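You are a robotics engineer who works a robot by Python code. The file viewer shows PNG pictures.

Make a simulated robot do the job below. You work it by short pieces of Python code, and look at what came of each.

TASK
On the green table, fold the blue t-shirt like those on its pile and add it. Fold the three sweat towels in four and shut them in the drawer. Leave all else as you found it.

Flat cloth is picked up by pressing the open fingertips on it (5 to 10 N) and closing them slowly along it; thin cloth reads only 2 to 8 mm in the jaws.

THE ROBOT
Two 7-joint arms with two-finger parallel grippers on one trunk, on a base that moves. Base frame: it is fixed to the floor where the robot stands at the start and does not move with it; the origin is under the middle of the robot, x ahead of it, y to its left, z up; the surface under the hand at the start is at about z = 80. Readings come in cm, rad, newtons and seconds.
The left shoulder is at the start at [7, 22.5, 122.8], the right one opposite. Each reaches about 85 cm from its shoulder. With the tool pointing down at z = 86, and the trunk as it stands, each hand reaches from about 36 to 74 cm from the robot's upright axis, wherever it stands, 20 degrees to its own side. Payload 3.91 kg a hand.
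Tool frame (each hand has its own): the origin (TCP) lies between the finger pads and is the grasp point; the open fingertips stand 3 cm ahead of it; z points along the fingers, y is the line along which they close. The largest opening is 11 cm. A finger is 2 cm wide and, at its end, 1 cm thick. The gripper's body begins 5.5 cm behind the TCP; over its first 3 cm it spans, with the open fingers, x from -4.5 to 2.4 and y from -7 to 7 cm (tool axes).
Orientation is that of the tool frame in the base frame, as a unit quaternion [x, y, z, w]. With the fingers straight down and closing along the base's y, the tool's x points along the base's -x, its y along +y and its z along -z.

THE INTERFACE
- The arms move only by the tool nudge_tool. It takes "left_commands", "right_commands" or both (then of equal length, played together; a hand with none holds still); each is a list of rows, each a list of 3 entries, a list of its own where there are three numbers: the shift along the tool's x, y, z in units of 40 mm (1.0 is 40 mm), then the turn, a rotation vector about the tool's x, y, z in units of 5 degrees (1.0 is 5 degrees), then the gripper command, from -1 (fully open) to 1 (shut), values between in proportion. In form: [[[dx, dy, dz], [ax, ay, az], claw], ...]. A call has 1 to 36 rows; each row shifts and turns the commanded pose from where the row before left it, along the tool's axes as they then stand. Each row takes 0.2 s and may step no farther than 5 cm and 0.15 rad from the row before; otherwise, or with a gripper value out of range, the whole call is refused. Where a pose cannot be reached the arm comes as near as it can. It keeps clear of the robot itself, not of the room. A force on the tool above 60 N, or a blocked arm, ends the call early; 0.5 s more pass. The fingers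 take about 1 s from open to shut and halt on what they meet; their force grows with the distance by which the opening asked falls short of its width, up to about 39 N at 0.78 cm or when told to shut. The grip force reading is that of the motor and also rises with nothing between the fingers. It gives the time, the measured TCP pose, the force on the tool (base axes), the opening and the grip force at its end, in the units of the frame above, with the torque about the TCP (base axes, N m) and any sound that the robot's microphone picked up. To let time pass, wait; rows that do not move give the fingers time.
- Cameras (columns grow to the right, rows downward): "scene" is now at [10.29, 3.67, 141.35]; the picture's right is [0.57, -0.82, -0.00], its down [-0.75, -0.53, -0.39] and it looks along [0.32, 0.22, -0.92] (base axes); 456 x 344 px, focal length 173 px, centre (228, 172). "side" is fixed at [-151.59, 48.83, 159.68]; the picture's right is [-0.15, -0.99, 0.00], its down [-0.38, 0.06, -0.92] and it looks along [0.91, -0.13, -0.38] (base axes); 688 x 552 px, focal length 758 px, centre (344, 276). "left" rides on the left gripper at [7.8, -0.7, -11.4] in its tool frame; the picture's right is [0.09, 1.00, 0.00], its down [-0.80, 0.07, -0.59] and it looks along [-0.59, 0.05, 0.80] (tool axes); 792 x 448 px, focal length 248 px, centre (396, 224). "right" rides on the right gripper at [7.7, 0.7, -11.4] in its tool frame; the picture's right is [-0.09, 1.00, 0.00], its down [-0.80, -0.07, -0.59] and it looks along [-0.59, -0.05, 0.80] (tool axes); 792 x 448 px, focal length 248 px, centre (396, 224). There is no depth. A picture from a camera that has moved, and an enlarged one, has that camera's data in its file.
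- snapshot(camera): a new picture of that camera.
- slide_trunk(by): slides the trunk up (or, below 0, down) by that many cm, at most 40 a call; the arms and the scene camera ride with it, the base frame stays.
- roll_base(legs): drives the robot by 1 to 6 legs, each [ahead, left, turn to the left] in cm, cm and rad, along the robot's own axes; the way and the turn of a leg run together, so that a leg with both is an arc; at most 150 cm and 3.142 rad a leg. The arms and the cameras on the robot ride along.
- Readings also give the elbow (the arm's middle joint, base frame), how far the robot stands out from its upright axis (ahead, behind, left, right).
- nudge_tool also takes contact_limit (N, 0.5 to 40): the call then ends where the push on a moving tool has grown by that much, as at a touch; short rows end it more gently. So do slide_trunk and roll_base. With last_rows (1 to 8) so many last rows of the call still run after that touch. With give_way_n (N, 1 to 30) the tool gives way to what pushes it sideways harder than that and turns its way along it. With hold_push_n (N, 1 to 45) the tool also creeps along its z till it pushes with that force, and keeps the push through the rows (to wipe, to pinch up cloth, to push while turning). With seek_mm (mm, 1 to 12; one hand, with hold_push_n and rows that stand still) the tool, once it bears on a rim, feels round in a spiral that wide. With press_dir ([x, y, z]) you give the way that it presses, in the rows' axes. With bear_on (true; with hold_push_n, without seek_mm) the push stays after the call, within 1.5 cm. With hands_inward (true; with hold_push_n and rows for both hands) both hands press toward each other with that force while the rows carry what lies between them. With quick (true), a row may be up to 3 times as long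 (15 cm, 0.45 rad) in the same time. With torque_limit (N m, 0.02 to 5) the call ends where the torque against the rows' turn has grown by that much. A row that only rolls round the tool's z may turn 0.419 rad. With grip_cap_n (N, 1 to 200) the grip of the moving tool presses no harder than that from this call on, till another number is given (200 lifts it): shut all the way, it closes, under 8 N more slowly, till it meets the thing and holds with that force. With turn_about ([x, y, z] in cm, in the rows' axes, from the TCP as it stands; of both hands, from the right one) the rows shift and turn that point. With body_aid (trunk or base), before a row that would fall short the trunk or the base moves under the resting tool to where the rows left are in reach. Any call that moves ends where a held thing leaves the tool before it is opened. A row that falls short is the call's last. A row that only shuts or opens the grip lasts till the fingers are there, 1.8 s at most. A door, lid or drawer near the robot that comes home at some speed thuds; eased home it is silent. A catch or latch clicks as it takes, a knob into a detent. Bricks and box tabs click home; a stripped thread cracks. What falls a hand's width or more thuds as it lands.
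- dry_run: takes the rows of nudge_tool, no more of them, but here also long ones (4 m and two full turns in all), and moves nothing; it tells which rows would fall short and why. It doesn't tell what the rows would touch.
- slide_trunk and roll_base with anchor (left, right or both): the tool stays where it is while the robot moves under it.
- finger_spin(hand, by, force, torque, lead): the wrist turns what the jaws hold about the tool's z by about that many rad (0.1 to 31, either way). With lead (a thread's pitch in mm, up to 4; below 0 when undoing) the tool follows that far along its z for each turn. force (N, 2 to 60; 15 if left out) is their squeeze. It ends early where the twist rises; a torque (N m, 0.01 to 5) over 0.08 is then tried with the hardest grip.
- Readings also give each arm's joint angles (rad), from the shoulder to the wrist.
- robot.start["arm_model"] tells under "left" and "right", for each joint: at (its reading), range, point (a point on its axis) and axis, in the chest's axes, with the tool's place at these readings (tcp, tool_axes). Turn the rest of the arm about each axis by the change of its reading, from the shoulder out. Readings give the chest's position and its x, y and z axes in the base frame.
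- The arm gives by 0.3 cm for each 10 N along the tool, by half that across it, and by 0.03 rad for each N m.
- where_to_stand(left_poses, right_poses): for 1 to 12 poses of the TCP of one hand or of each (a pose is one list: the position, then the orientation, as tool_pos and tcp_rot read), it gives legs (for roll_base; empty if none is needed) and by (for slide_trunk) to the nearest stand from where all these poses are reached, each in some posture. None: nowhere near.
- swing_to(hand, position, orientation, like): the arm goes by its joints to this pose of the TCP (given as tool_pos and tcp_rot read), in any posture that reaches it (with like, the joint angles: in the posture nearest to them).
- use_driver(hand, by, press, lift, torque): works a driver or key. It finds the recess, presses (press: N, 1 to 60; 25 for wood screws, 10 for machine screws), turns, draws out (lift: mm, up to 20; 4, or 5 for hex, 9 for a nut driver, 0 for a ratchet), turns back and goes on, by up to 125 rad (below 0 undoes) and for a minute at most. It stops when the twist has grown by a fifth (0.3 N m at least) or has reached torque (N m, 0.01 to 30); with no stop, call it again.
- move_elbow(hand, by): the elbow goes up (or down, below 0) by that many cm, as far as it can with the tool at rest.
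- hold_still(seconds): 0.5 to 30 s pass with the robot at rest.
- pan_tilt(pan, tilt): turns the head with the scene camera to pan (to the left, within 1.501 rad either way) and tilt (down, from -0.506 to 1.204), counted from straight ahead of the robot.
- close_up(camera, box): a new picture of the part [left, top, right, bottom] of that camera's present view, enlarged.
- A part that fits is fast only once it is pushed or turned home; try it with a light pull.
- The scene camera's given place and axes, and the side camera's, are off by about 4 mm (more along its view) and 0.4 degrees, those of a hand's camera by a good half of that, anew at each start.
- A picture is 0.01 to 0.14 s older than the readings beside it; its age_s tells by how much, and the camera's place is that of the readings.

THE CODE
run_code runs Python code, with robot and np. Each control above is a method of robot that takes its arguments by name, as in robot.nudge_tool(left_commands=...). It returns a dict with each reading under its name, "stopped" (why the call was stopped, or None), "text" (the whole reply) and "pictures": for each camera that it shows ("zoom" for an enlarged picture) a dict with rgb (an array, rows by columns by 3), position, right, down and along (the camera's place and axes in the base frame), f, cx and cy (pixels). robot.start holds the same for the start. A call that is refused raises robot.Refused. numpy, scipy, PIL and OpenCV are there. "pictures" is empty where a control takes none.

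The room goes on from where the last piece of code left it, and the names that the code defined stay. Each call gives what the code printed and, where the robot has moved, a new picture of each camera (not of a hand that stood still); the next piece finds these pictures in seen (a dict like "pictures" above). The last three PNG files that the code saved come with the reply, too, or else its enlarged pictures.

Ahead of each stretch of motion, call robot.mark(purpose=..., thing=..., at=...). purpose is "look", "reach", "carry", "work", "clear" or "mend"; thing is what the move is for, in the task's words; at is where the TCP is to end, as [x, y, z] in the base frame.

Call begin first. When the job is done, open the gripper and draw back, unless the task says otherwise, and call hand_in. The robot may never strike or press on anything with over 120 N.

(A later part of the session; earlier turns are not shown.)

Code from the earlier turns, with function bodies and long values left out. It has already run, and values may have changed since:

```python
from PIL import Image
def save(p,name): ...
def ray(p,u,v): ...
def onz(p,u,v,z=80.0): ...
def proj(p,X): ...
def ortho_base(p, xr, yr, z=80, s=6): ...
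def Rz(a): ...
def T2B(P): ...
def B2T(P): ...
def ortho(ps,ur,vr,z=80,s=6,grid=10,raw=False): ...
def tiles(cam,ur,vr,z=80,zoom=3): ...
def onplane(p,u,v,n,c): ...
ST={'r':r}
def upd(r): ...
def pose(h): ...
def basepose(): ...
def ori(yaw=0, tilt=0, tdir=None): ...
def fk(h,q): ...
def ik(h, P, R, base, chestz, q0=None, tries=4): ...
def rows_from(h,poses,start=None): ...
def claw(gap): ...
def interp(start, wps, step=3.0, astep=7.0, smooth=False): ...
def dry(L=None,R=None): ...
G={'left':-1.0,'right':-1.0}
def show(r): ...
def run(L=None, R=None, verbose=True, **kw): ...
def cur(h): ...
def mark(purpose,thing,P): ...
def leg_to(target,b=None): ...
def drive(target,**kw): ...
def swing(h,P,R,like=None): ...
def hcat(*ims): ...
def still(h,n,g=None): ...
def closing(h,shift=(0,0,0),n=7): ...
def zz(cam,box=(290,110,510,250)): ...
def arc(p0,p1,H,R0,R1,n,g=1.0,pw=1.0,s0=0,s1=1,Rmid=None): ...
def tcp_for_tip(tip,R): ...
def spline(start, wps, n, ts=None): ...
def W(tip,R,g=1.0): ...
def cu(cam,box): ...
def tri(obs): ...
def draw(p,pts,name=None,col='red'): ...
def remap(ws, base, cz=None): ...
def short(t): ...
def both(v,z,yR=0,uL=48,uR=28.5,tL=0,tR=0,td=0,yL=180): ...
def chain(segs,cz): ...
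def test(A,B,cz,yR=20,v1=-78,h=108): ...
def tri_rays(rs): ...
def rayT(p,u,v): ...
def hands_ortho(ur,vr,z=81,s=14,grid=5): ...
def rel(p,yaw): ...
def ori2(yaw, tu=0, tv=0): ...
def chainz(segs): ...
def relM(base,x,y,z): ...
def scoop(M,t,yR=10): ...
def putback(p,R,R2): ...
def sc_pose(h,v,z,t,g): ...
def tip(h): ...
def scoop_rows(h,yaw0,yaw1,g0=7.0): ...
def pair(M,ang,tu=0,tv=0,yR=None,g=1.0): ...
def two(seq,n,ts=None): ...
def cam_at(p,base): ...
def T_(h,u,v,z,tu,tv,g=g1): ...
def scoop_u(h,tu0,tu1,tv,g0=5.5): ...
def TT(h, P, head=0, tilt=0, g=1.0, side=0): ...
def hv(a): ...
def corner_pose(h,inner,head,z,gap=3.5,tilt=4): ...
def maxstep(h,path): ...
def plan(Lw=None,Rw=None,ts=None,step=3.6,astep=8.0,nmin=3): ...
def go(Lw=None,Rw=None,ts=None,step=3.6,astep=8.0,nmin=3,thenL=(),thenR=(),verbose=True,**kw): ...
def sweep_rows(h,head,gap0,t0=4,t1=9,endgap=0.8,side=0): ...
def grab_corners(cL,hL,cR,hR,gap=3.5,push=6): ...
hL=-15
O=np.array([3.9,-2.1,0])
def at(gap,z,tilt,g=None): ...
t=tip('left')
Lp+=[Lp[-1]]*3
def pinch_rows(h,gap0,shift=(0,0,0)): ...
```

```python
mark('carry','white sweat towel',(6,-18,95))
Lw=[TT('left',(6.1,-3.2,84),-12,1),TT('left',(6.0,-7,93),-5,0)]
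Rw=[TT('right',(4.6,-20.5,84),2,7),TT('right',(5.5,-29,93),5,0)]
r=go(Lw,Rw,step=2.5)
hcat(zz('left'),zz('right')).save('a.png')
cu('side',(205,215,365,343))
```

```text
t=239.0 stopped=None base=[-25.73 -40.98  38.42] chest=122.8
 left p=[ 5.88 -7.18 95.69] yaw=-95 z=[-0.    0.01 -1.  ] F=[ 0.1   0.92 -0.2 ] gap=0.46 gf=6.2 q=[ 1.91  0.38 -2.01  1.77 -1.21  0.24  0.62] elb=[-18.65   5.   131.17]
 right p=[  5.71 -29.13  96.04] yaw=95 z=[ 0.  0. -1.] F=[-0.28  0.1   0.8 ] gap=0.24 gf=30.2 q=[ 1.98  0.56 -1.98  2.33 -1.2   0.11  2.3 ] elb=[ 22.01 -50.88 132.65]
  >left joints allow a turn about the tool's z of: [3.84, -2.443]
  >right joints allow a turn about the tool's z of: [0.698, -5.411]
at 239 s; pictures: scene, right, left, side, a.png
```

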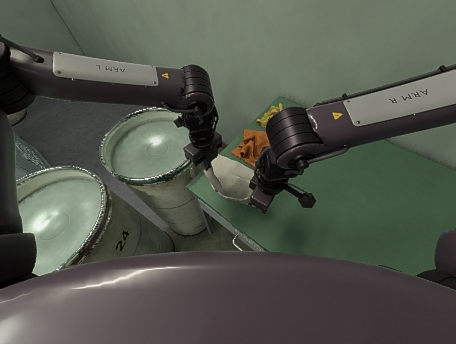

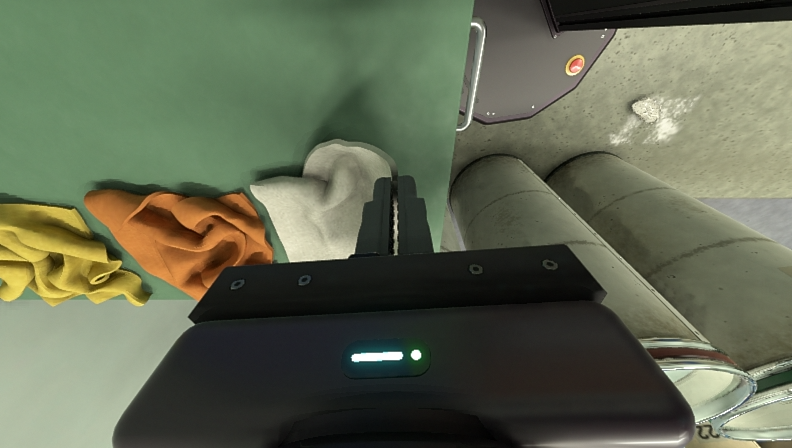

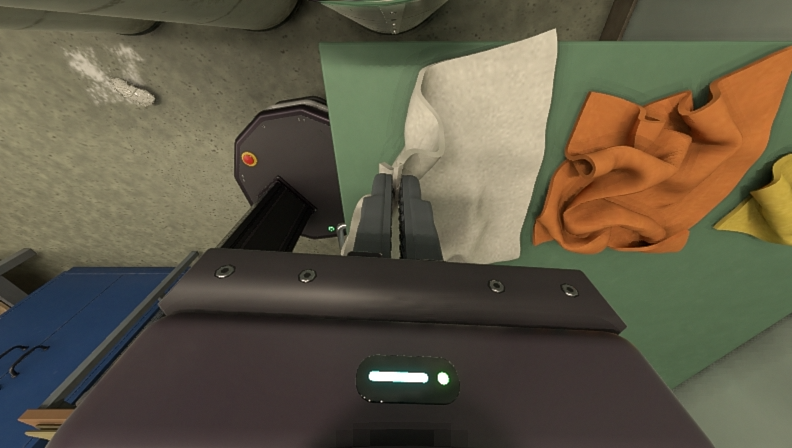

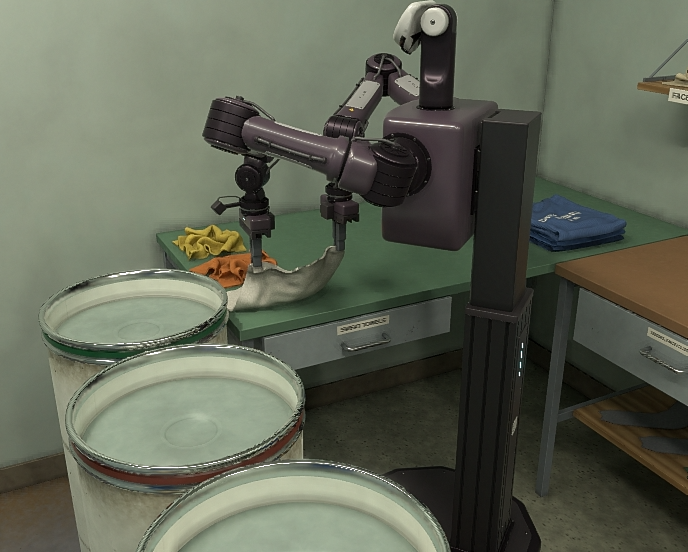

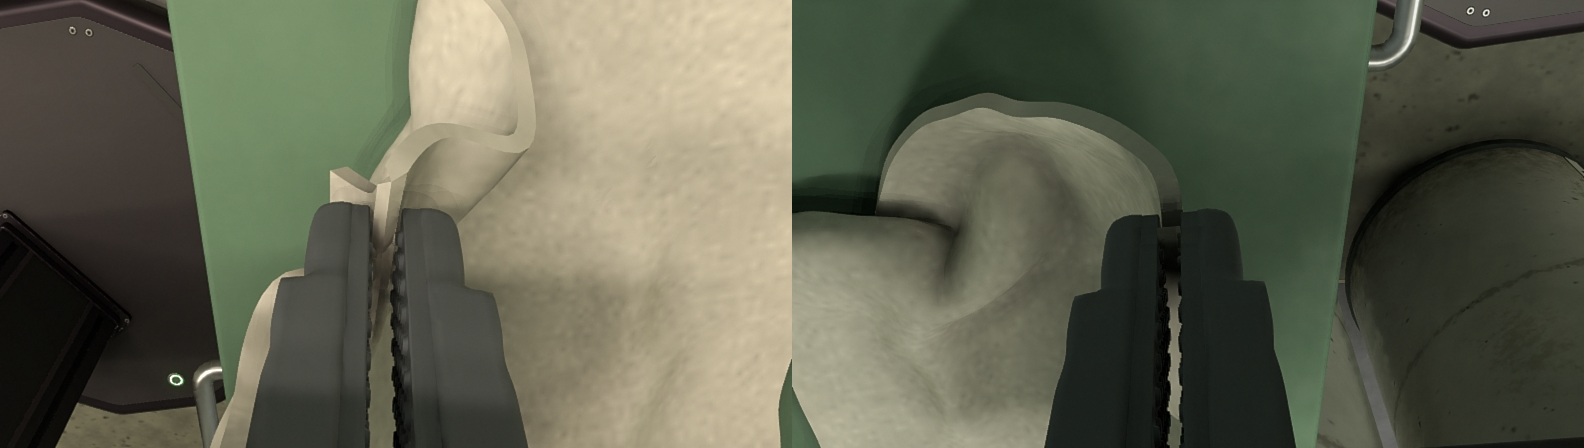

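```python
hands_ortho((-5,45),(-40,8),z=80.3,s=14).save('a.png')
p=cu('side',(205,215,365,343)); save(p,'b.png')
```

```text
at 239 s; pictures: a.png, b.png
```

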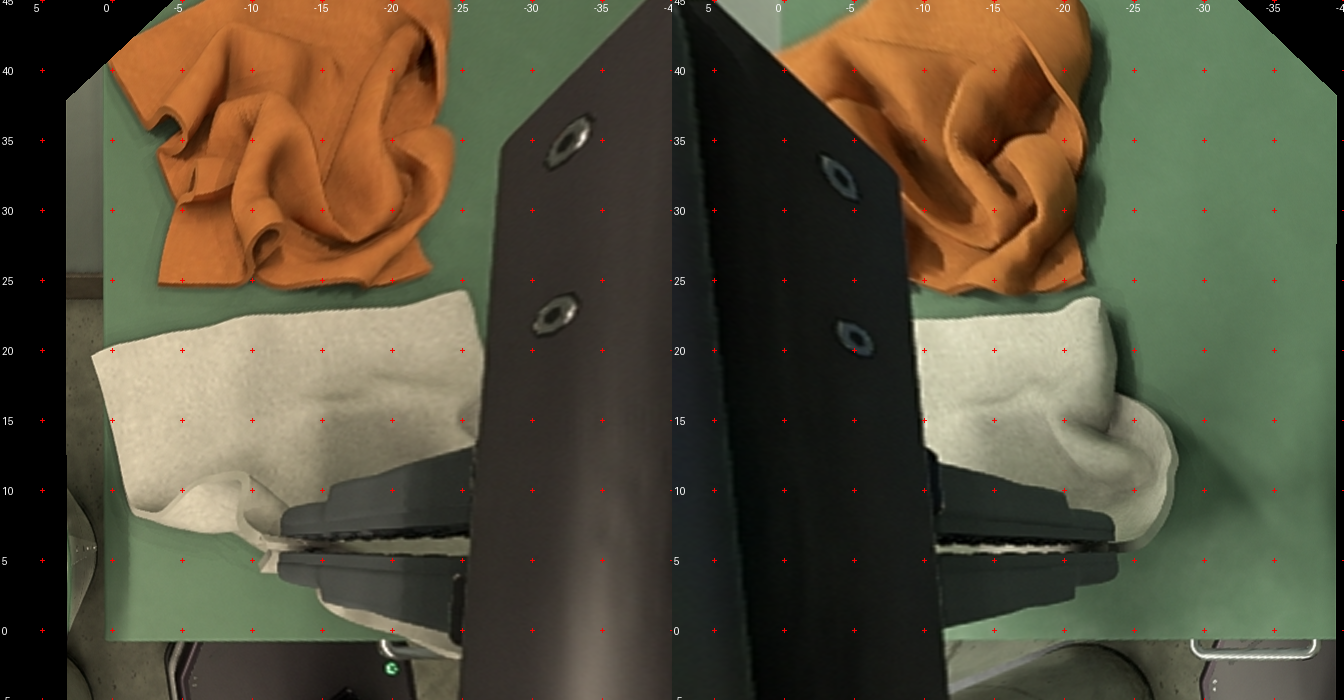

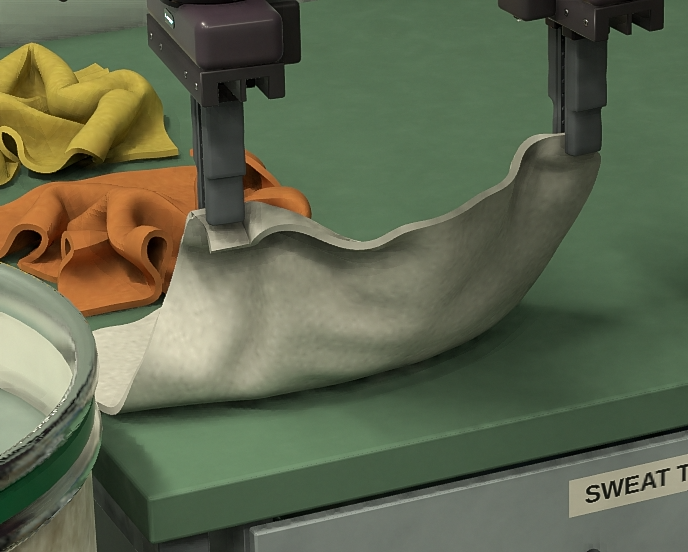

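```python
b=basepose()
def rel(h,base,x,y,z,head=0,tilt=0,g=1.0,side=0): return TT(h,relM(base,x,y,z),base[2]+head,tilt,g,side)
for x in (38,42,46):
    Lw=[rel('left',b,x,13,109.5,-10)];Rw=[rel('right',b,x,-13,113,10)]
    Lp,Rp=plan(Lw,Rw)
    print(x,len(Lp),short(dry(L=Lp,R=Rp)['text']))
for cz in (122.8,128,134):
  for base in [(-28,-61,-10),(-30,-61,-6)]:
    for (u,z) in [(8,113),(8,108),(20,98),(34,86),(36,82),(22,92),(10,81.5),(8,81.5)]:
        e=[]
        for h,v in(('left',-47),('right',-73)):
            w=TT(h,(u,v,z),0,0); q0=np.array(ST['r'][h+'_joint angles'])
            e.append(round(ik(h,w[0],w[1],base,cz,q0=q0,tries=2)[0],1))
        print(cz,base,(u,z),e,end=' | ')
    print()
```

```text
38 6 every row is in reach
42 6 every row is in reach
46 6 every row is in reach
122.8 (-28, -61, -10) (8, 113) [np.float64(0.0), np.float64(0.0)] | 122.8 (-28, -61, -10) (8, 108) [np.float64(0.0), np.float64(0.0)] | 122.8 (-28, -61, -10) (20, 98) [np.float64(0.0), np.float64(0.0)] | 122.8 (-28, -61, -10) (34, 86) [np.float64(0.0), np.float64(0.0)] | 122.8 (-28, -61, -10) (36, 82) [np.float64(0.0), np.float64(1.5)] | 122.8 (-28, -61, -10) (22, 92) [np.float64(0.0), np.float64(0.0)] | 122.8 (-28, -61, -10) (10, 81.5) [np.float64(0.0), np.float64(0.0)] | 122.8 (-28, -61, -10) (8, 81.5) [np.float64(0.0), np.float64(0.0)] | 
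122.8 (-30, -61, -6) (8, 113) [np.float64(0.0), np.float64(0.0)] | 122.8 (-30, -61, -6) (8, 108) [np.float64(0.0), np.float64(0.0)] | 122.8 (-30, -61, -6) (20, 98) [np.float64(0.0), np.float64(0.0)] | 122.8 (-30, -61, -6) (34, 86) [np.float64(0.0), np.float64(0.1)] | 122.8 (-30, -61, -6) (36, 82) [np.float64(0.0), np.float64(1.7)] | 122.8 (-30, -61, -6) (22, 92) [np.float64(0.0), np.float64(0.0)] | 122.8 (-30, -61, -6) (10, 81.5) [np.float64(0.0), np.float64(0.0)] | 122.8 (-30, -61, -6) (8, 81.5) [np.float64(0.0), np.float64(0.0)] | 
128 (-28, -61, -10) (8, 113) [np.float64(0.0), np.float64(0.0)] | 128 (-28, -61, -10) (8, 108) [np.float64(0.0), np.float64(0.0)] | 128 (-28, -61, -10) (20, 98) [np.float64(0.0), np.float64(0.0)] | 128 (-28, -61, -10) (34, 86) [np.float64(0.0), np.float64(0.5)] | 128 (-28, -61, -10) (36, 82) [np.float64(0.0), np.float64(2.4)] | 128 (-28, -61, -10) (22, 92) [np.float64(0.0), np.float64(0.0)] | 128 (-28, -61, -10) (10, 81.5) [np.float64(0.0), np.float64(0.0)] | 128 (-28, -61, -10) (8, 81.5) [np.float64(0.0), np.float64(0.0)] | 
128 (-30, -61, -6) (8, 113) [np.float64(0.0), np.float64(0.0)] | 128 (-30, -61, -6) (8, 108) [np.float64(0.0), np.float64(0.0)] | 128 (-30, -61, -6) (20, 98) [np.float64(0.0), np.float64(0.0)] | 128 (-30, -61, -6) (34, 86) [np.float64(0.0), np.float64(0.7)] | 128 (-30, -61, -6) (36, 82) [np.float64(0.0), np.float64(2.6)] | 128 (-30, -61, -6) (22, 92) [np.float64(0.0), np.float64(0.0)] | 128 (-30, -61, -6) (10, 81.5) [np.float64(0.0), np.float64(0.0)] | 128 (-30, -61, -6) (8, 81.5) [np.float64(0.0), np.float64(0.0)] | 
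134 (-28, -61, -10) (8, 113) [np.float64(0.0), np.float64(0.0)] | 134 (-28, -61, -10) (8, 108) [np.float64(0.0), np.float64(0.0)] | 134 (-28, -61, -10) (20, 98) [np.float64(0.0), np.float64(0.0)] | 134 (-28, -61, -10) (34, 86) [np.float64(0.0), np.float64(1.6)] | 134 (-28, -61, -10) (36, 82) [np.float64(0.0), np.float64(3.8)] | 134 (-28, -61, -10) (22, 92) [np.float64(0.0), np.float64(0.0)] | 134 (-28, -61, -10) (10, 81.5) [np.float64(0.0), np.float64(0.0)] | 134 (-28, -61, -10) (8, 81.5) [np.float64(0.0), np.float64(0.0)] | 
134 (-30, -61, -6) (8, 113) [np.float64(0.0), np.float64(0.0)] | 134 (-30, -61, -6) (8, 108) [np.float64(0.0), np.float64(0.0)] | 134 (-30, -61, -6) (20, 98) [np.float64(0.0), np.float64(0.0)] | 134 (-30, -61, -6) (34, 86) [np.float64(0.0), np.float64(1.8)] | 134 (-30, -61, -6) (36, 82) [np.float64(0.7), np.float64(4.0)] | 134 (-30, -61, -6) (22, 92) [np.float64(0.0), np.float64(0.0)] | 134 (-30, -61, -6) (10, 81.5) [np.float64(0.0), np.float64(0.0)] | 134 (-30, -61, -6) (8, 81.5) [np.float64(0.0), np.float64(0.0)] |
at 239 s; pictures: scene, side
```

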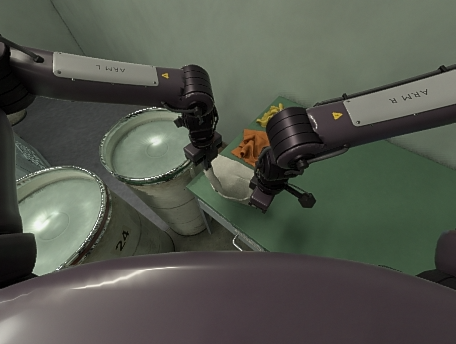

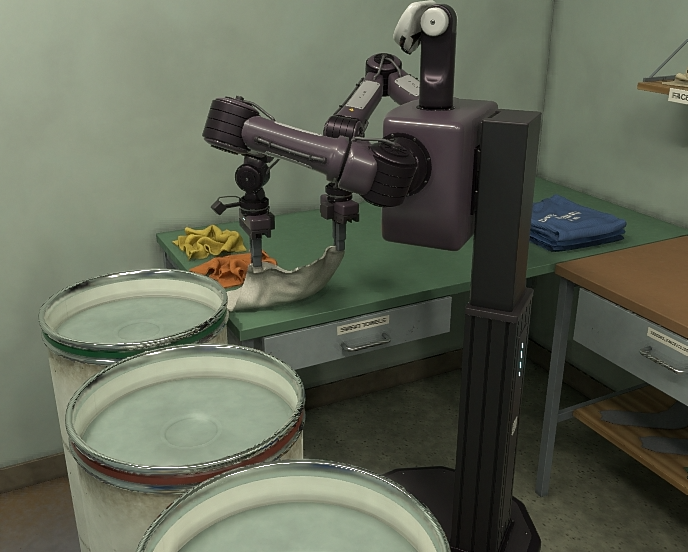

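```python
S1=(-29,-61,-8)
tgL=TT('left',(6,-47.3,109.8),0,0); tgR=TT('right',(6,-72.7,112.8),0,0)
fL,fR=remap([tgL],S1)[0],remap([tgR],S1)[0]
print(fL[0],fR[0])
mark('carry','white sweat towel',fL[0])
Lw=[TT('left',(2.5,-7.5,102),12,0),fL]; Rw=[TT('right',(6.5,-30.5,104),18,0),fR]
r=go(Lw,Rw,step=3.0)
p=cu('side',(205,165,405,325)); save(p,'b.png')
```

```text
[-11.52  -6.18 112.8 ] [  6.88 -23.68 115.8 ]
t=242.0 stopped=None base=[-25.73 -40.98  38.42] chest=122.8
 left p=[-11.37  -6.05 112.75] yaw=-43 z=[-0.01  0.   -1.  ] F=[-0.88  0.19 -1.  ] gap=0.45 gf=6.1 q=[ 2.68  0.85 -2.11  2.36 -1.34  0.72  1.54] elb=[-39.41   4.14 141.21]
 right p=[  6.75 -23.69 115.7 ] yaw=136 z=[-0.01 -0.   -1.  ] F=[0.51 0.57 0.1 ] gap=0.29 gf=29.7 q=[ 2.55  0.45 -1.94  2.07 -1.2   0.81  1.48] elb=[ 13.13 -53.49 145.54]
  >left joints allow a turn about the tool's z of: [4.538, -1.396]
  >right joints allow a turn about the tool's z of: [1.571, -4.712]
at 242 s; pictures: scene, right, left, side, b.png
```

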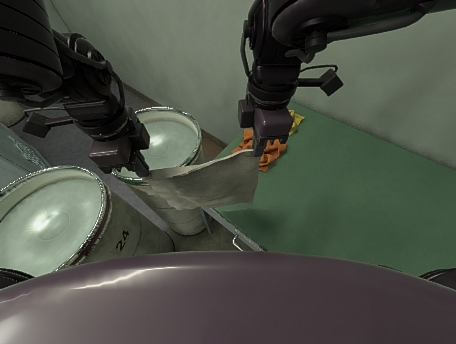

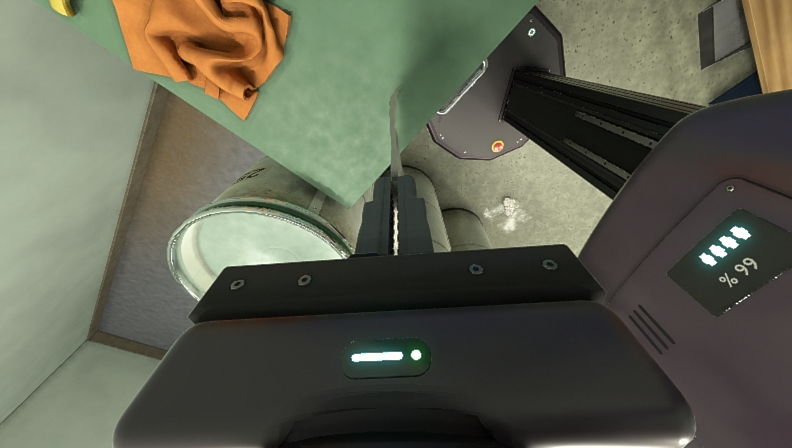

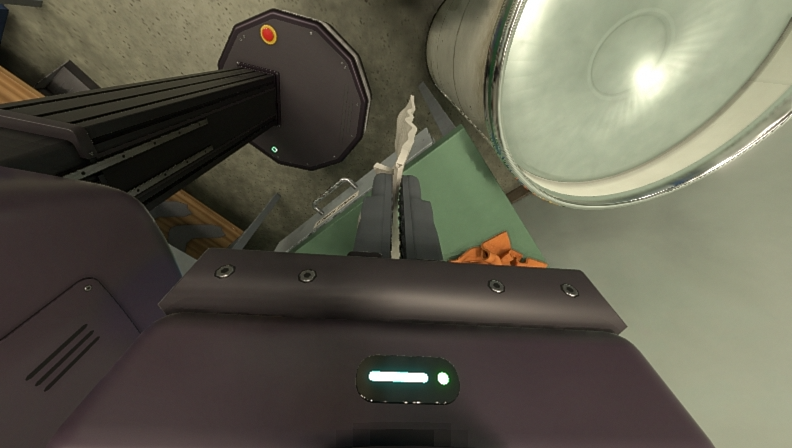

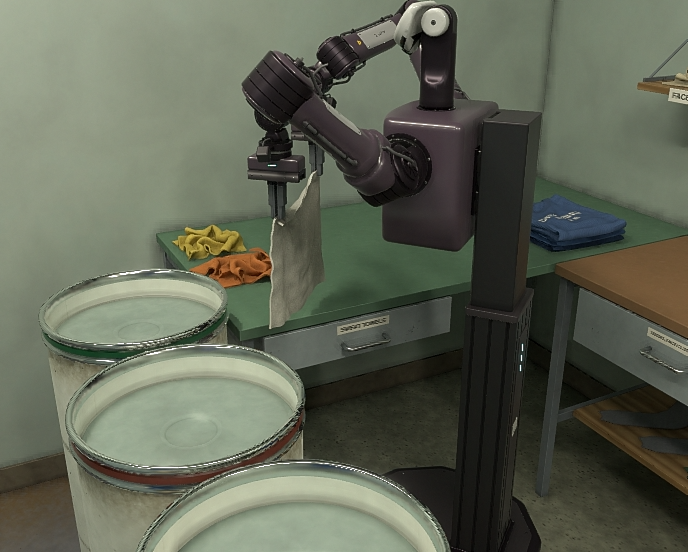

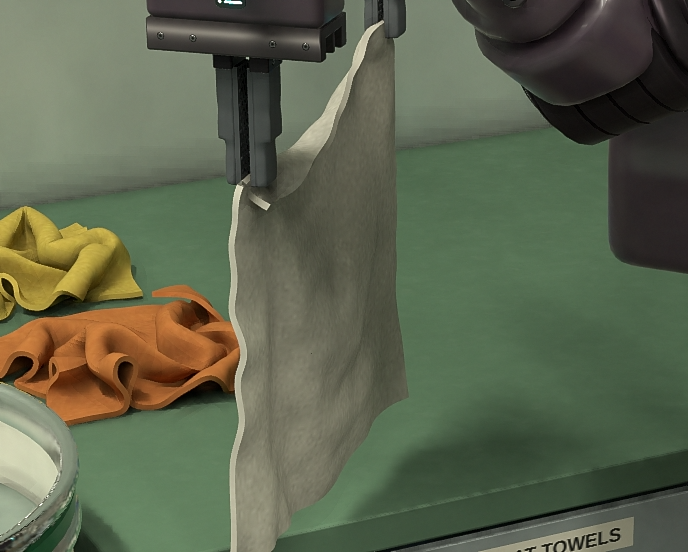

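```python
ps=cu('side',(245,160,385,340)); save(ps,'a.png')
pc=cu('scene',(125,130,285,250)); save(pc,'b.png')
hcat(zz('left',(330,60,480,200)),zz('right',(330,60,480,200))).save('c.png')
print(ps['rgb'].shape,pc['rgb'].shape)
```

```text
(552, 688, 3) (344, 456, 3)
at 244 s; pictures: a.png, b.png, c.png
```

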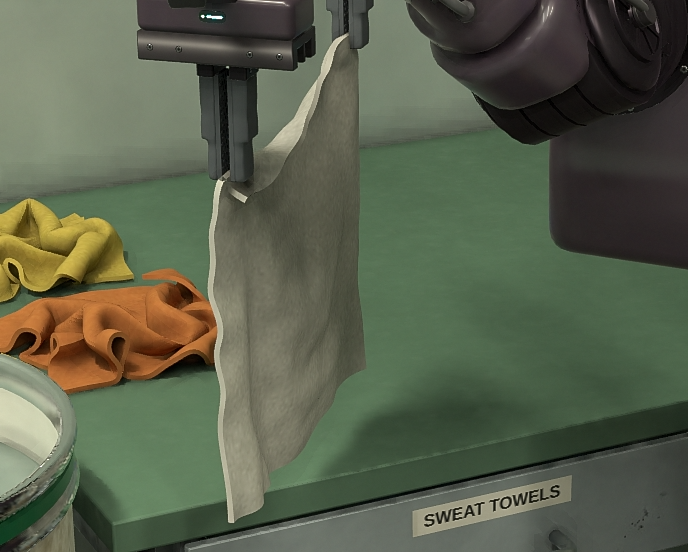

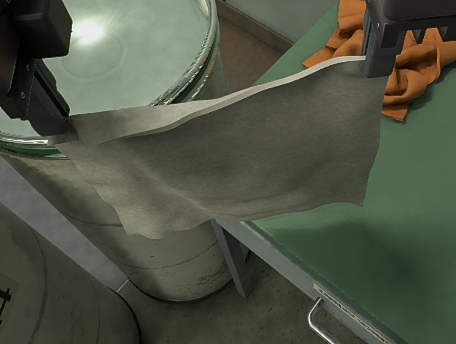

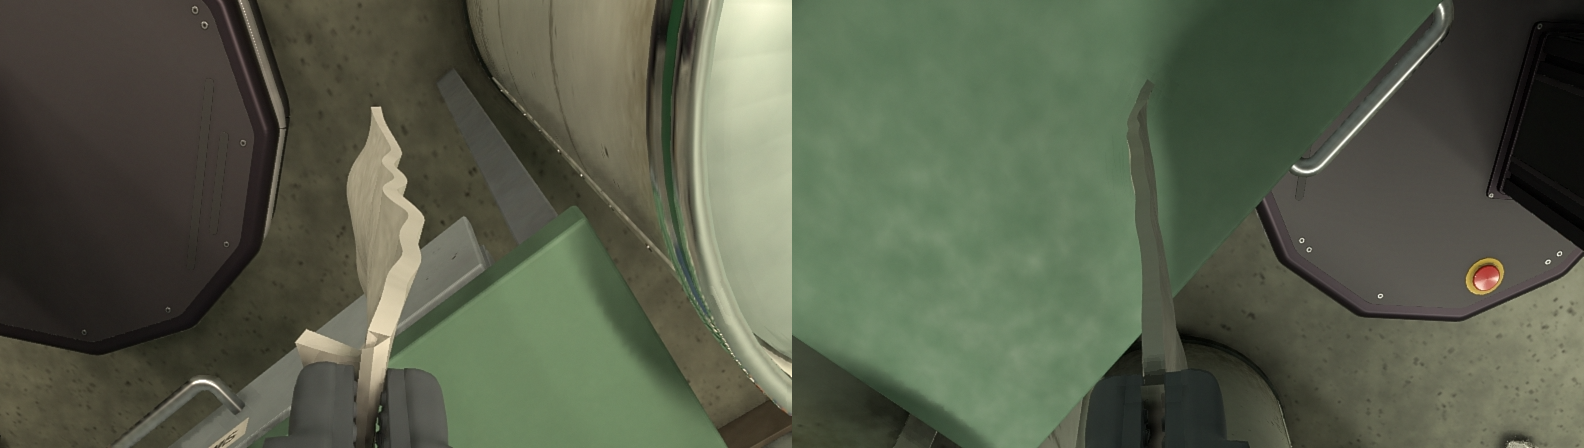

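```python
pl=cu('left',(330,60,480,200)); pr=cu('right',(330,60,480,200))
print('BL',tri([(ps,231,522),(pc,127,234),(pl,377,107)]))
print('BR',tri([(ps,365,369),(pc,363,207),(pr,1149-792,81)]))
print(tip('left'),tip('right'))
```

```text
BL (array([-12.49,  -4.57,  83.92]), [0.13, 0.07, 0.13])
BR (array([  8.22, -25.17,  84.14]), [0.08, 0.15, 0.08])
[-11.39  -6.05 109.75] [  6.72 -23.7  112.7 ]
at 244 s; pictures: 550_zoom.png, 551_zoom.png
```

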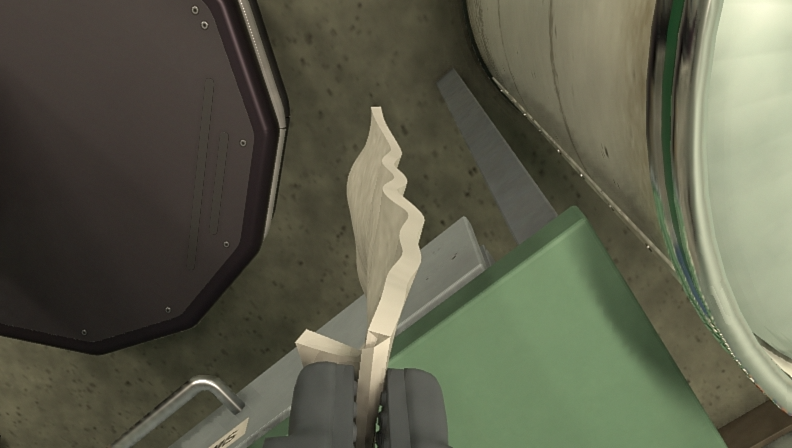

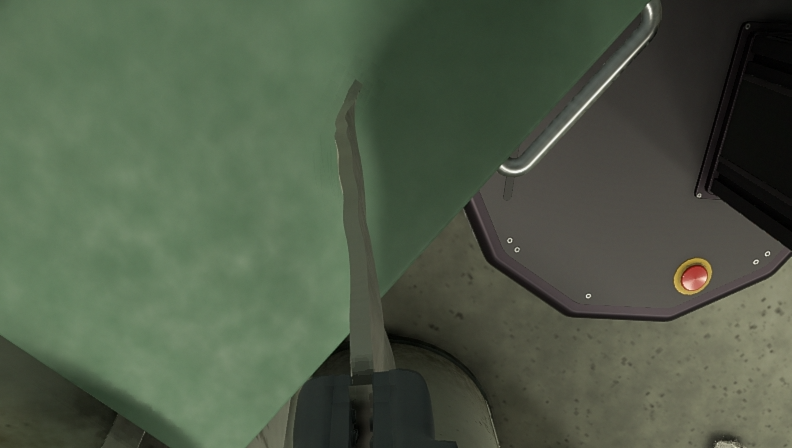

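```python
mark('carry','white sweat towel',(6,-47.3,112.8))
r=drive(S1)
print(tip('left'),tip('right'))
```

```text
t=247.5 stopped=None base=[-29.2  -61.19  -8.79] chest=122.8
 left p=[  6.18 -47.99 112.71] yaw=-90 z=[-0.  0. -1.] F=[-0.73  0.35 -1.  ] gap=0.45 gf=6.3 q=[ 2.68  0.85 -2.11  2.37 -1.34  0.72  1.54] elb=[ -5.52 -20.37 141.11]
 right p=[  5.7  -73.09 115.72] yaw=90 z=[-0.01 -0.   -1.  ] F=[-0.63 -0.31  0.1 ] gap=0.29 gf=29.8 q=[ 2.55  0.44 -1.94  2.07 -1.21  0.81  1.47] elb=[-11.68 -97.67 145.69]
[  6.17 -47.98 109.71] [  5.68 -73.09 112.72]
at 248 s; pictures: scene, right, left, side
```

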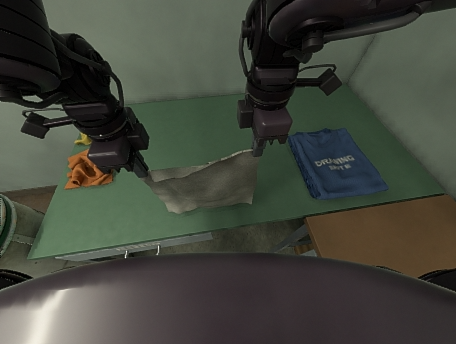

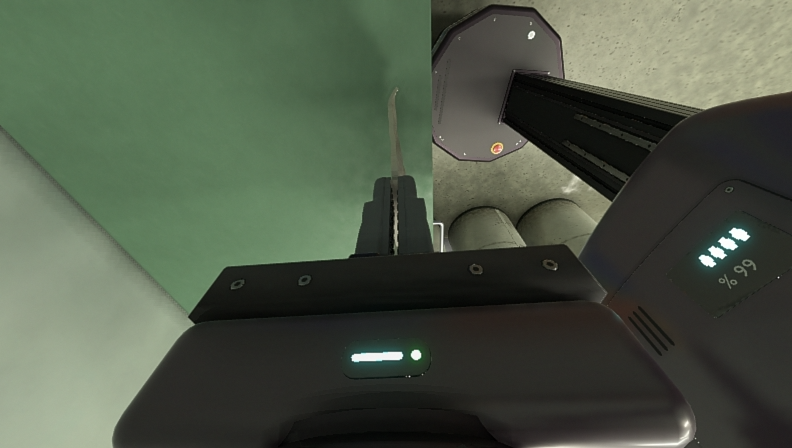

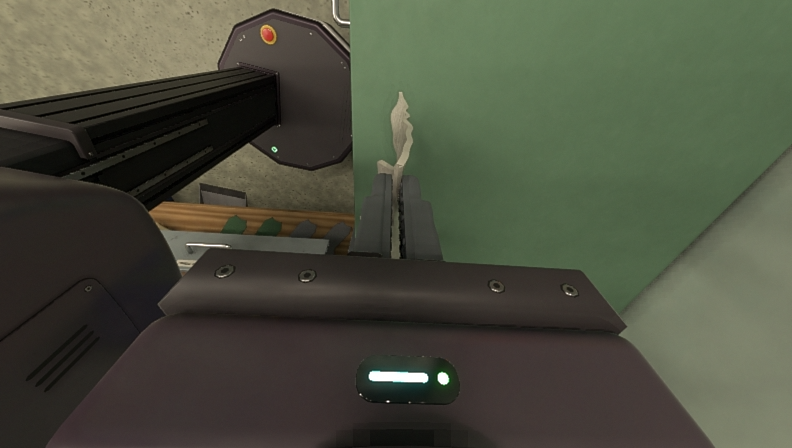

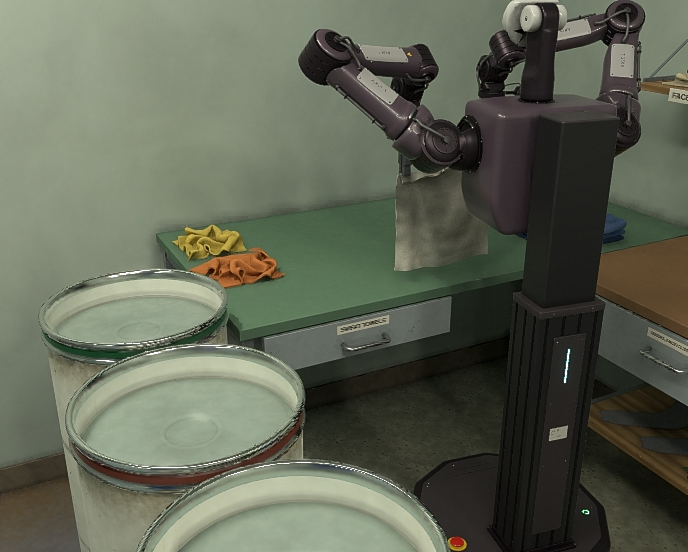

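```python
def two(u,hgt,vL,vR,LL,LR,tiltL=0,tiltR=None,g=1.0):
    # hgt: how far the hands have come down from the height where the free edge just touches
    tiltR=tiltL if tiltR is None else tiltR
    return TT('left',(u,vL,80.2+LL-hgt),0,tiltL,g),TT('right',(u,vR,80.2+LR-hgt),0,tiltR,g)
LL,LR=25.8,28.6
seq=[two(5.5,-0.5,-47.5,-73.5,LL,LR),two(9,1.2,-47.2,-73.8,LL,LR,-2),two(14,5.5,-47.1,-73.9,LL,LR,-4),two(19,10.3,-47.1,-73.9,LL,LR,-3),two(24,15.2,-47.1,-73.9,LL,LR,0)]
mark('work','white sweat towel',seq[-1][0][0])
r=go([s[0] for s in seq],[s[1] for s in seq],step=2.0)
hands_ortho((-2,36),(-82,-38),z=80.4,s=14).save('a.png')
save(cu('side',(385,190,510,290)),'b.png')
```

```text
t=252.0 stopped=None base=[-29.2  -61.19  -8.79] chest=122.7
 left p=[ 24.14 -47.02  93.63] yaw=-90 z=[ 0.  0. -1.] F=[ 0.47 -0.48  0.  ] gap=0.45 gf=5.5 q=[ 1.96  0.68 -2.21  1.7  -1.16  0.24  1.13] elb=[  6.75 -26.28 130.76]
 right p=[ 23.97 -73.8   96.57] yaw=90 z=[-0.  0. -1.] F=[-0.57 -0.12  0.1 ] gap=0.29 gf=29.7 q=[ 2.01  0.1  -2.26  1.4  -1.    0.54  1.15] elb=[  1.55 -90.14 134.2 ]
  >left joints allow a turn about the tool's z of: [4.189, -1.92]
  >right joints allow a turn about the tool's z of: [2.094, -4.363]
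at 252 s; pictures: scene, right, left, side, a.png, b.png
```

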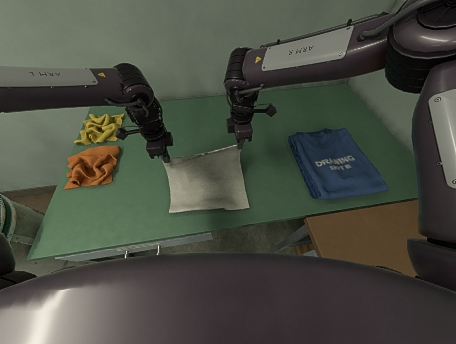

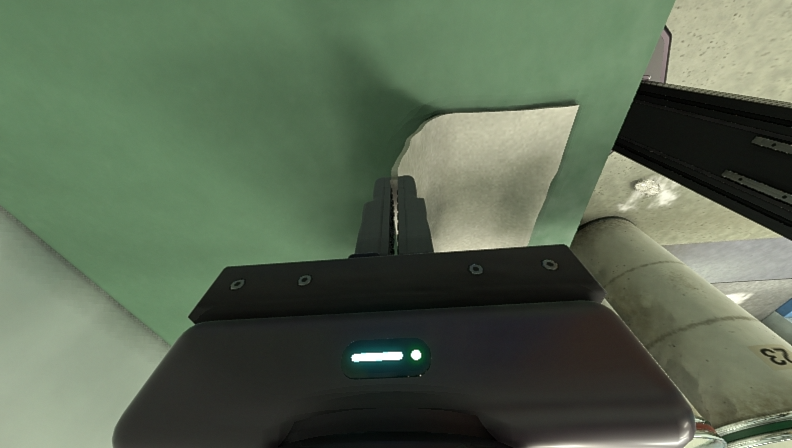

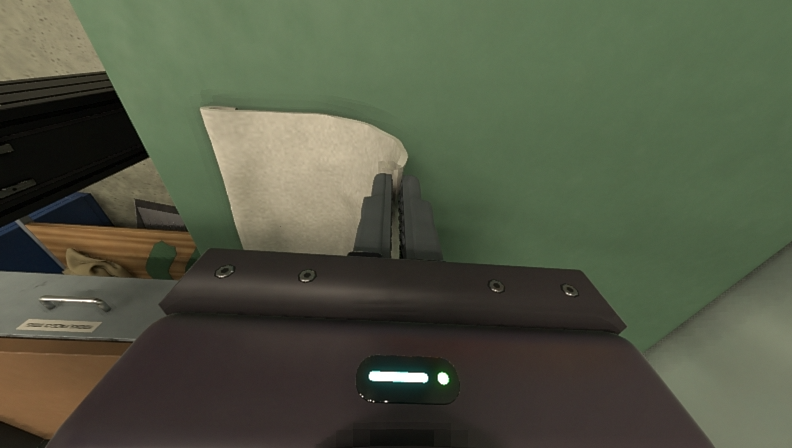

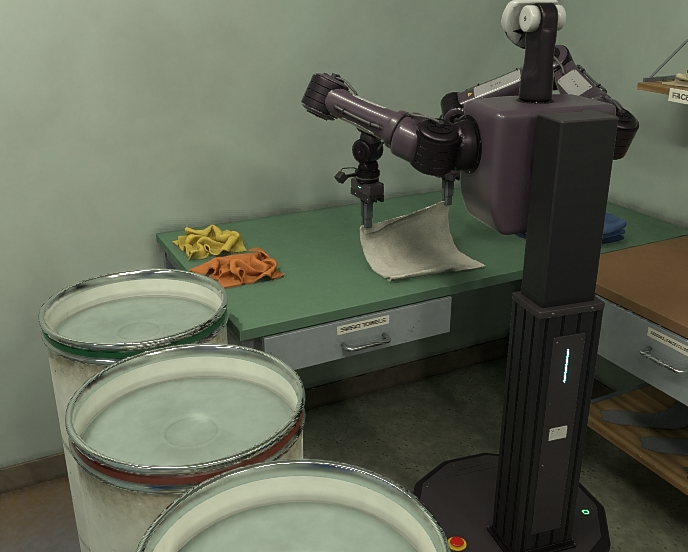

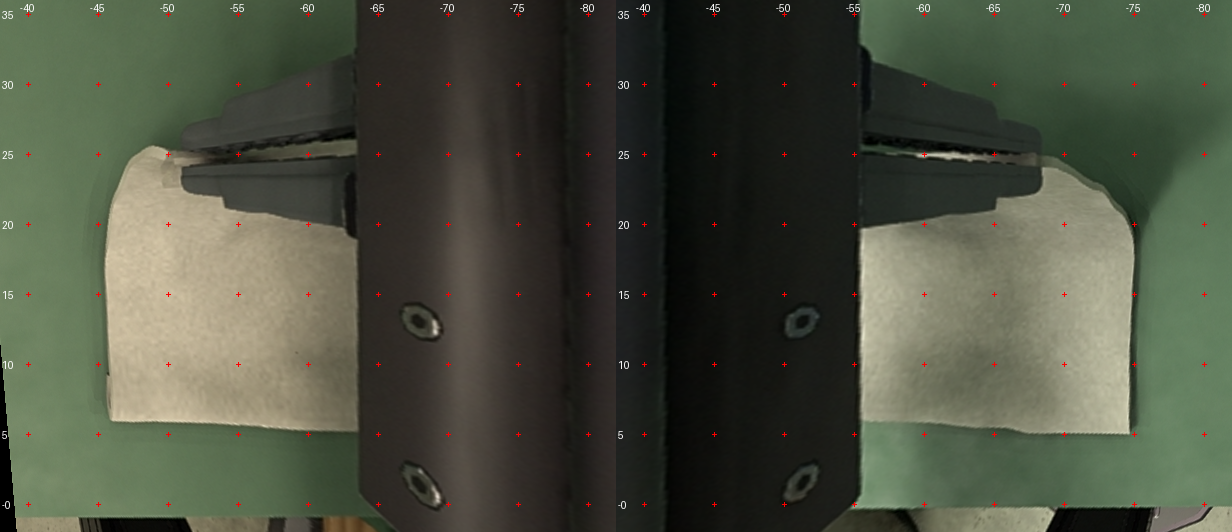

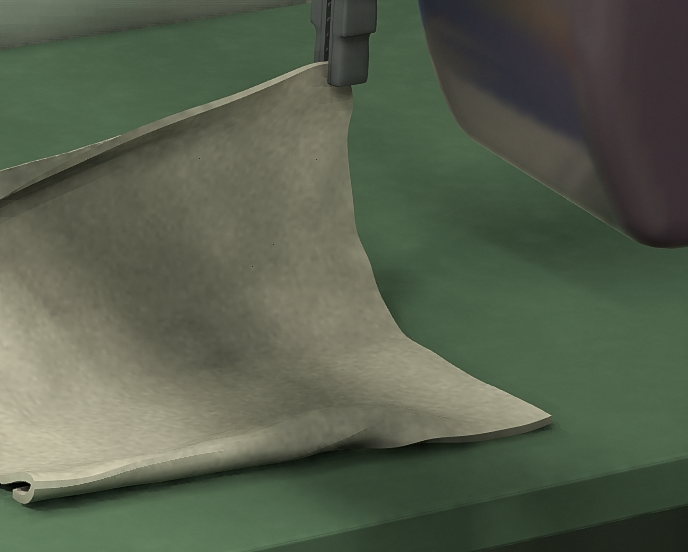

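```python
save(cu('side',(365,245,445,300)),'a.png')
save(cu('left',(180,80,280,150)),'b.png')
save(cu('scene',(155,170,260,230)),'c.png')
```

```text
at 252 s; pictures: a.png, b.png, c.png
```

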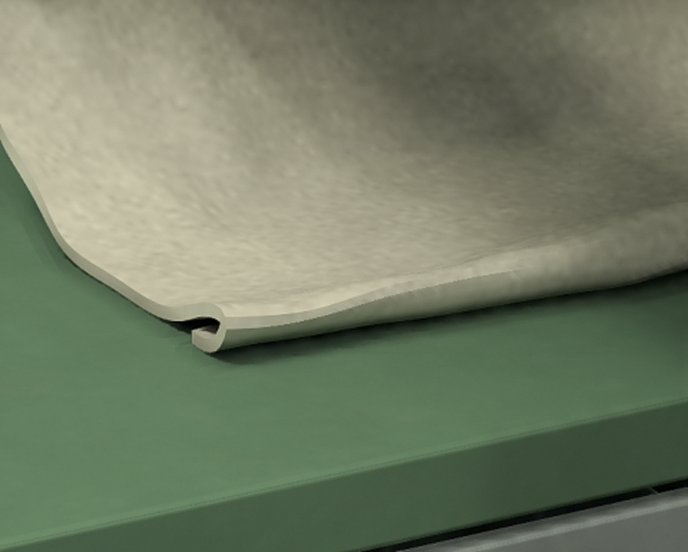

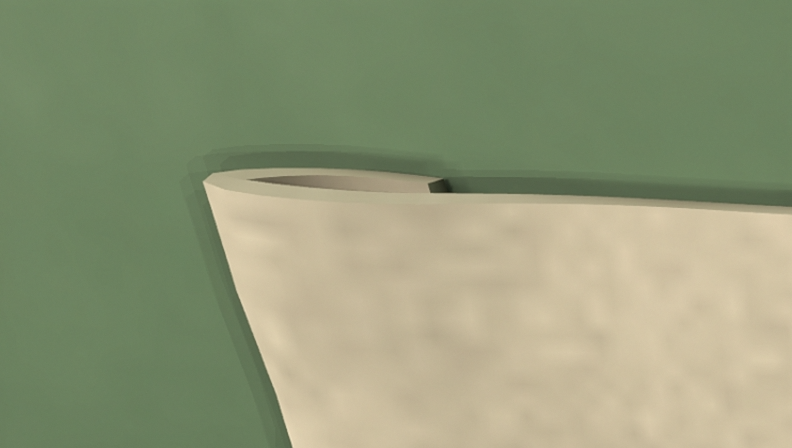

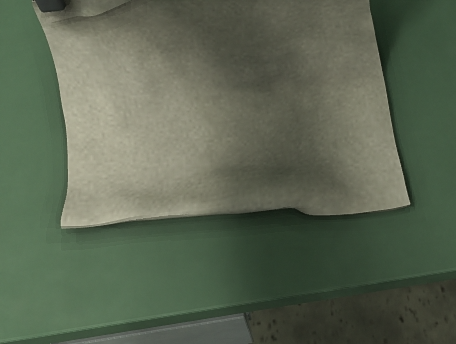

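```python
seq=[two(27.5,14.0,-47.1,-73.9,LL,LR,-2),two(31.5,13.6,-47.1,-73.9,LL,LR,0)]
mark('mend','white sweat towel',seq[-1][0][0])
r=go([s[0] for s in seq],[s[1] for s in seq],step=1.5)
hands_ortho((-2,36),(-82,-38),z=80.4,s=14).save('a.png')
save(cu('side',(345,190,490,300)),'b.png')
```

```text
t=254.2 stopped=None base=[-29.2  -61.19  -8.79] chest=122.7
 left p=[ 31.5  -47.19  95.53] yaw=-90 z=[-0.  0. -1.] F=[ 0.16 -0.48 -0.1 ] gap=0.45 gf=6.0 q=[ 1.92  0.52 -2.21  1.35 -1.18  0.39  0.96] elb=[  8.49 -30.67 130.93]
 right p=[ 31.64 -74.13  98.18] yaw=90 z=[ 0. -0. -1.] F=[-0.34  1.49 -0.6 ] gap=0.29 gf=29.7 q=[ 1.89 -0.1  -2.31  0.88 -1.14  0.71  0.87] elb=[  3.13 -84.45 130.74]
  >left joints allow a turn about the tool's z of: [4.014, -2.094]
  >right joints allow a turn about the tool's z of: [2.443, -4.014]
at 254 s; pictures: scene, right, left, side, a.png, b.png
```

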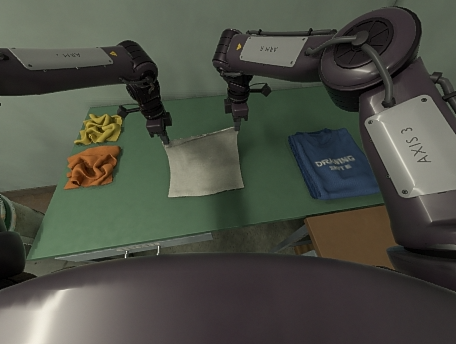

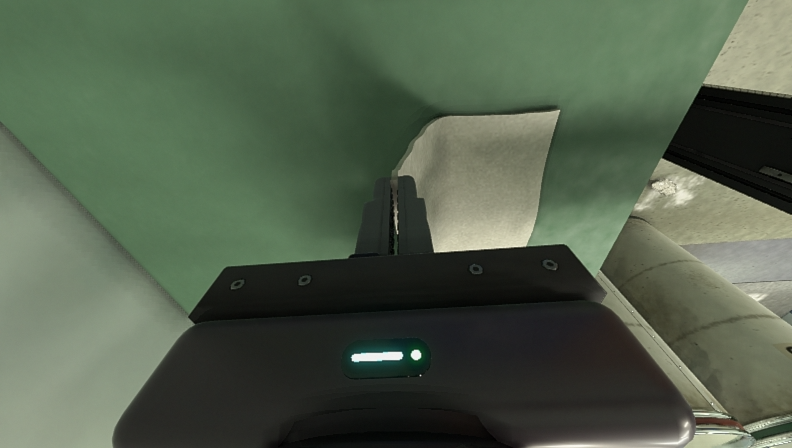

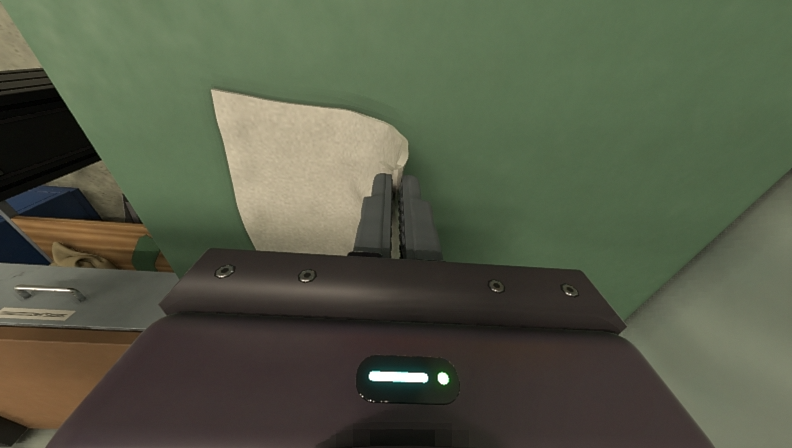

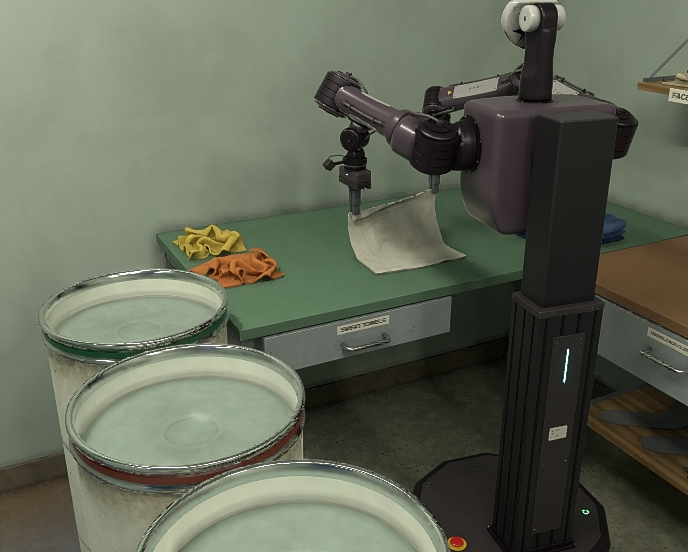

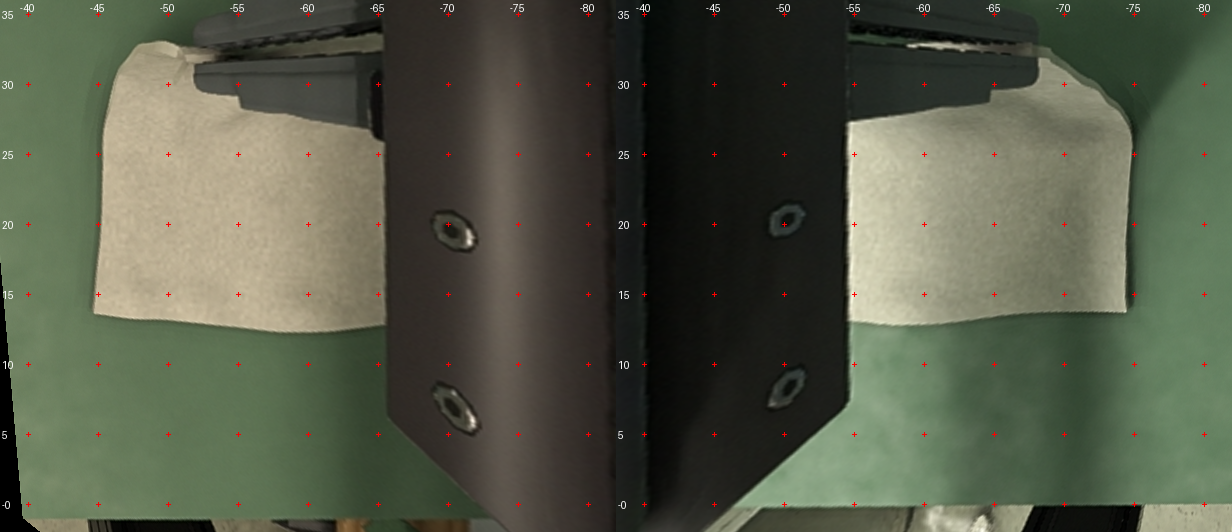

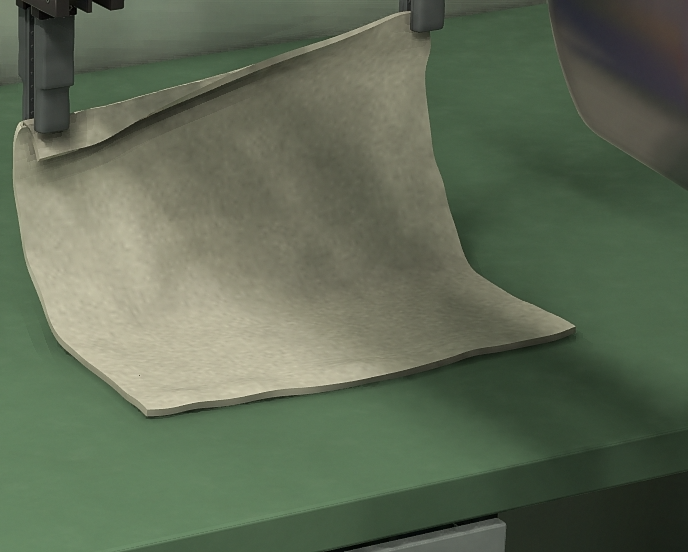

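```python
Lw=[TT('left',(27,-46.9,91.2),0,3),TT('left',(22,-46.7,88.2),0,6),TT('left',(18.3,-46.5,84.6),0,5),TT('left',(17.2,-46.5,82.4),0,3)]
Rw=[TT('right',(26,-73.8,93.5),0,5),TT('right',(20,-73.6,89.5),0,14),TT('right',(15.9,-73.5,85.0),0,22),TT('right',(14.7,-73.5,82.4),0,26)]
mark('work','white sweat towel',Lw[-1][0])
r=go(Lw,Rw,step=2.0)
hands_ortho((4,36),(-82,-38),z=80.8,s=14).save('a.png')
save(cu('side',(345,210,490,300)),'b.png')
hcat(zz('left'),zz('right')).save('c.png')
```

```text
t=257.8 stopped=None base=[-29.2  -61.19  -8.79] chest=122.7
 left p=[ 16.91 -46.49  85.4 ] yaw=-90 z=[ 0.06 -0.   -1.  ] F=[-0.44  0.57  0.4 ] gap=0.45 gf=5.9 q=[ 1.73  0.82 -2.15  1.93 -1.07 -0.11  1.21] elb=[  5.76 -23.04 125.04]
 right p=[ 13.45 -73.36  85.05] yaw=90 z=[ 0.44  0.   -0.9 ] F=[ 0.48  0.16 -0.6 ] gap=0.29 gf=29.4 q=[ 1.75  0.31 -2.24  1.99 -0.87 -0.53  1.42] elb=[  1.45 -96.37 126.71]
  >left joints allow a turn about the tool's z of: [4.363, -1.92]
  >right joints allow a turn about the tool's z of: [1.92, -4.538]
at 258 s; pictures: scene, right, left, side, a.png, b.png, c.png
```

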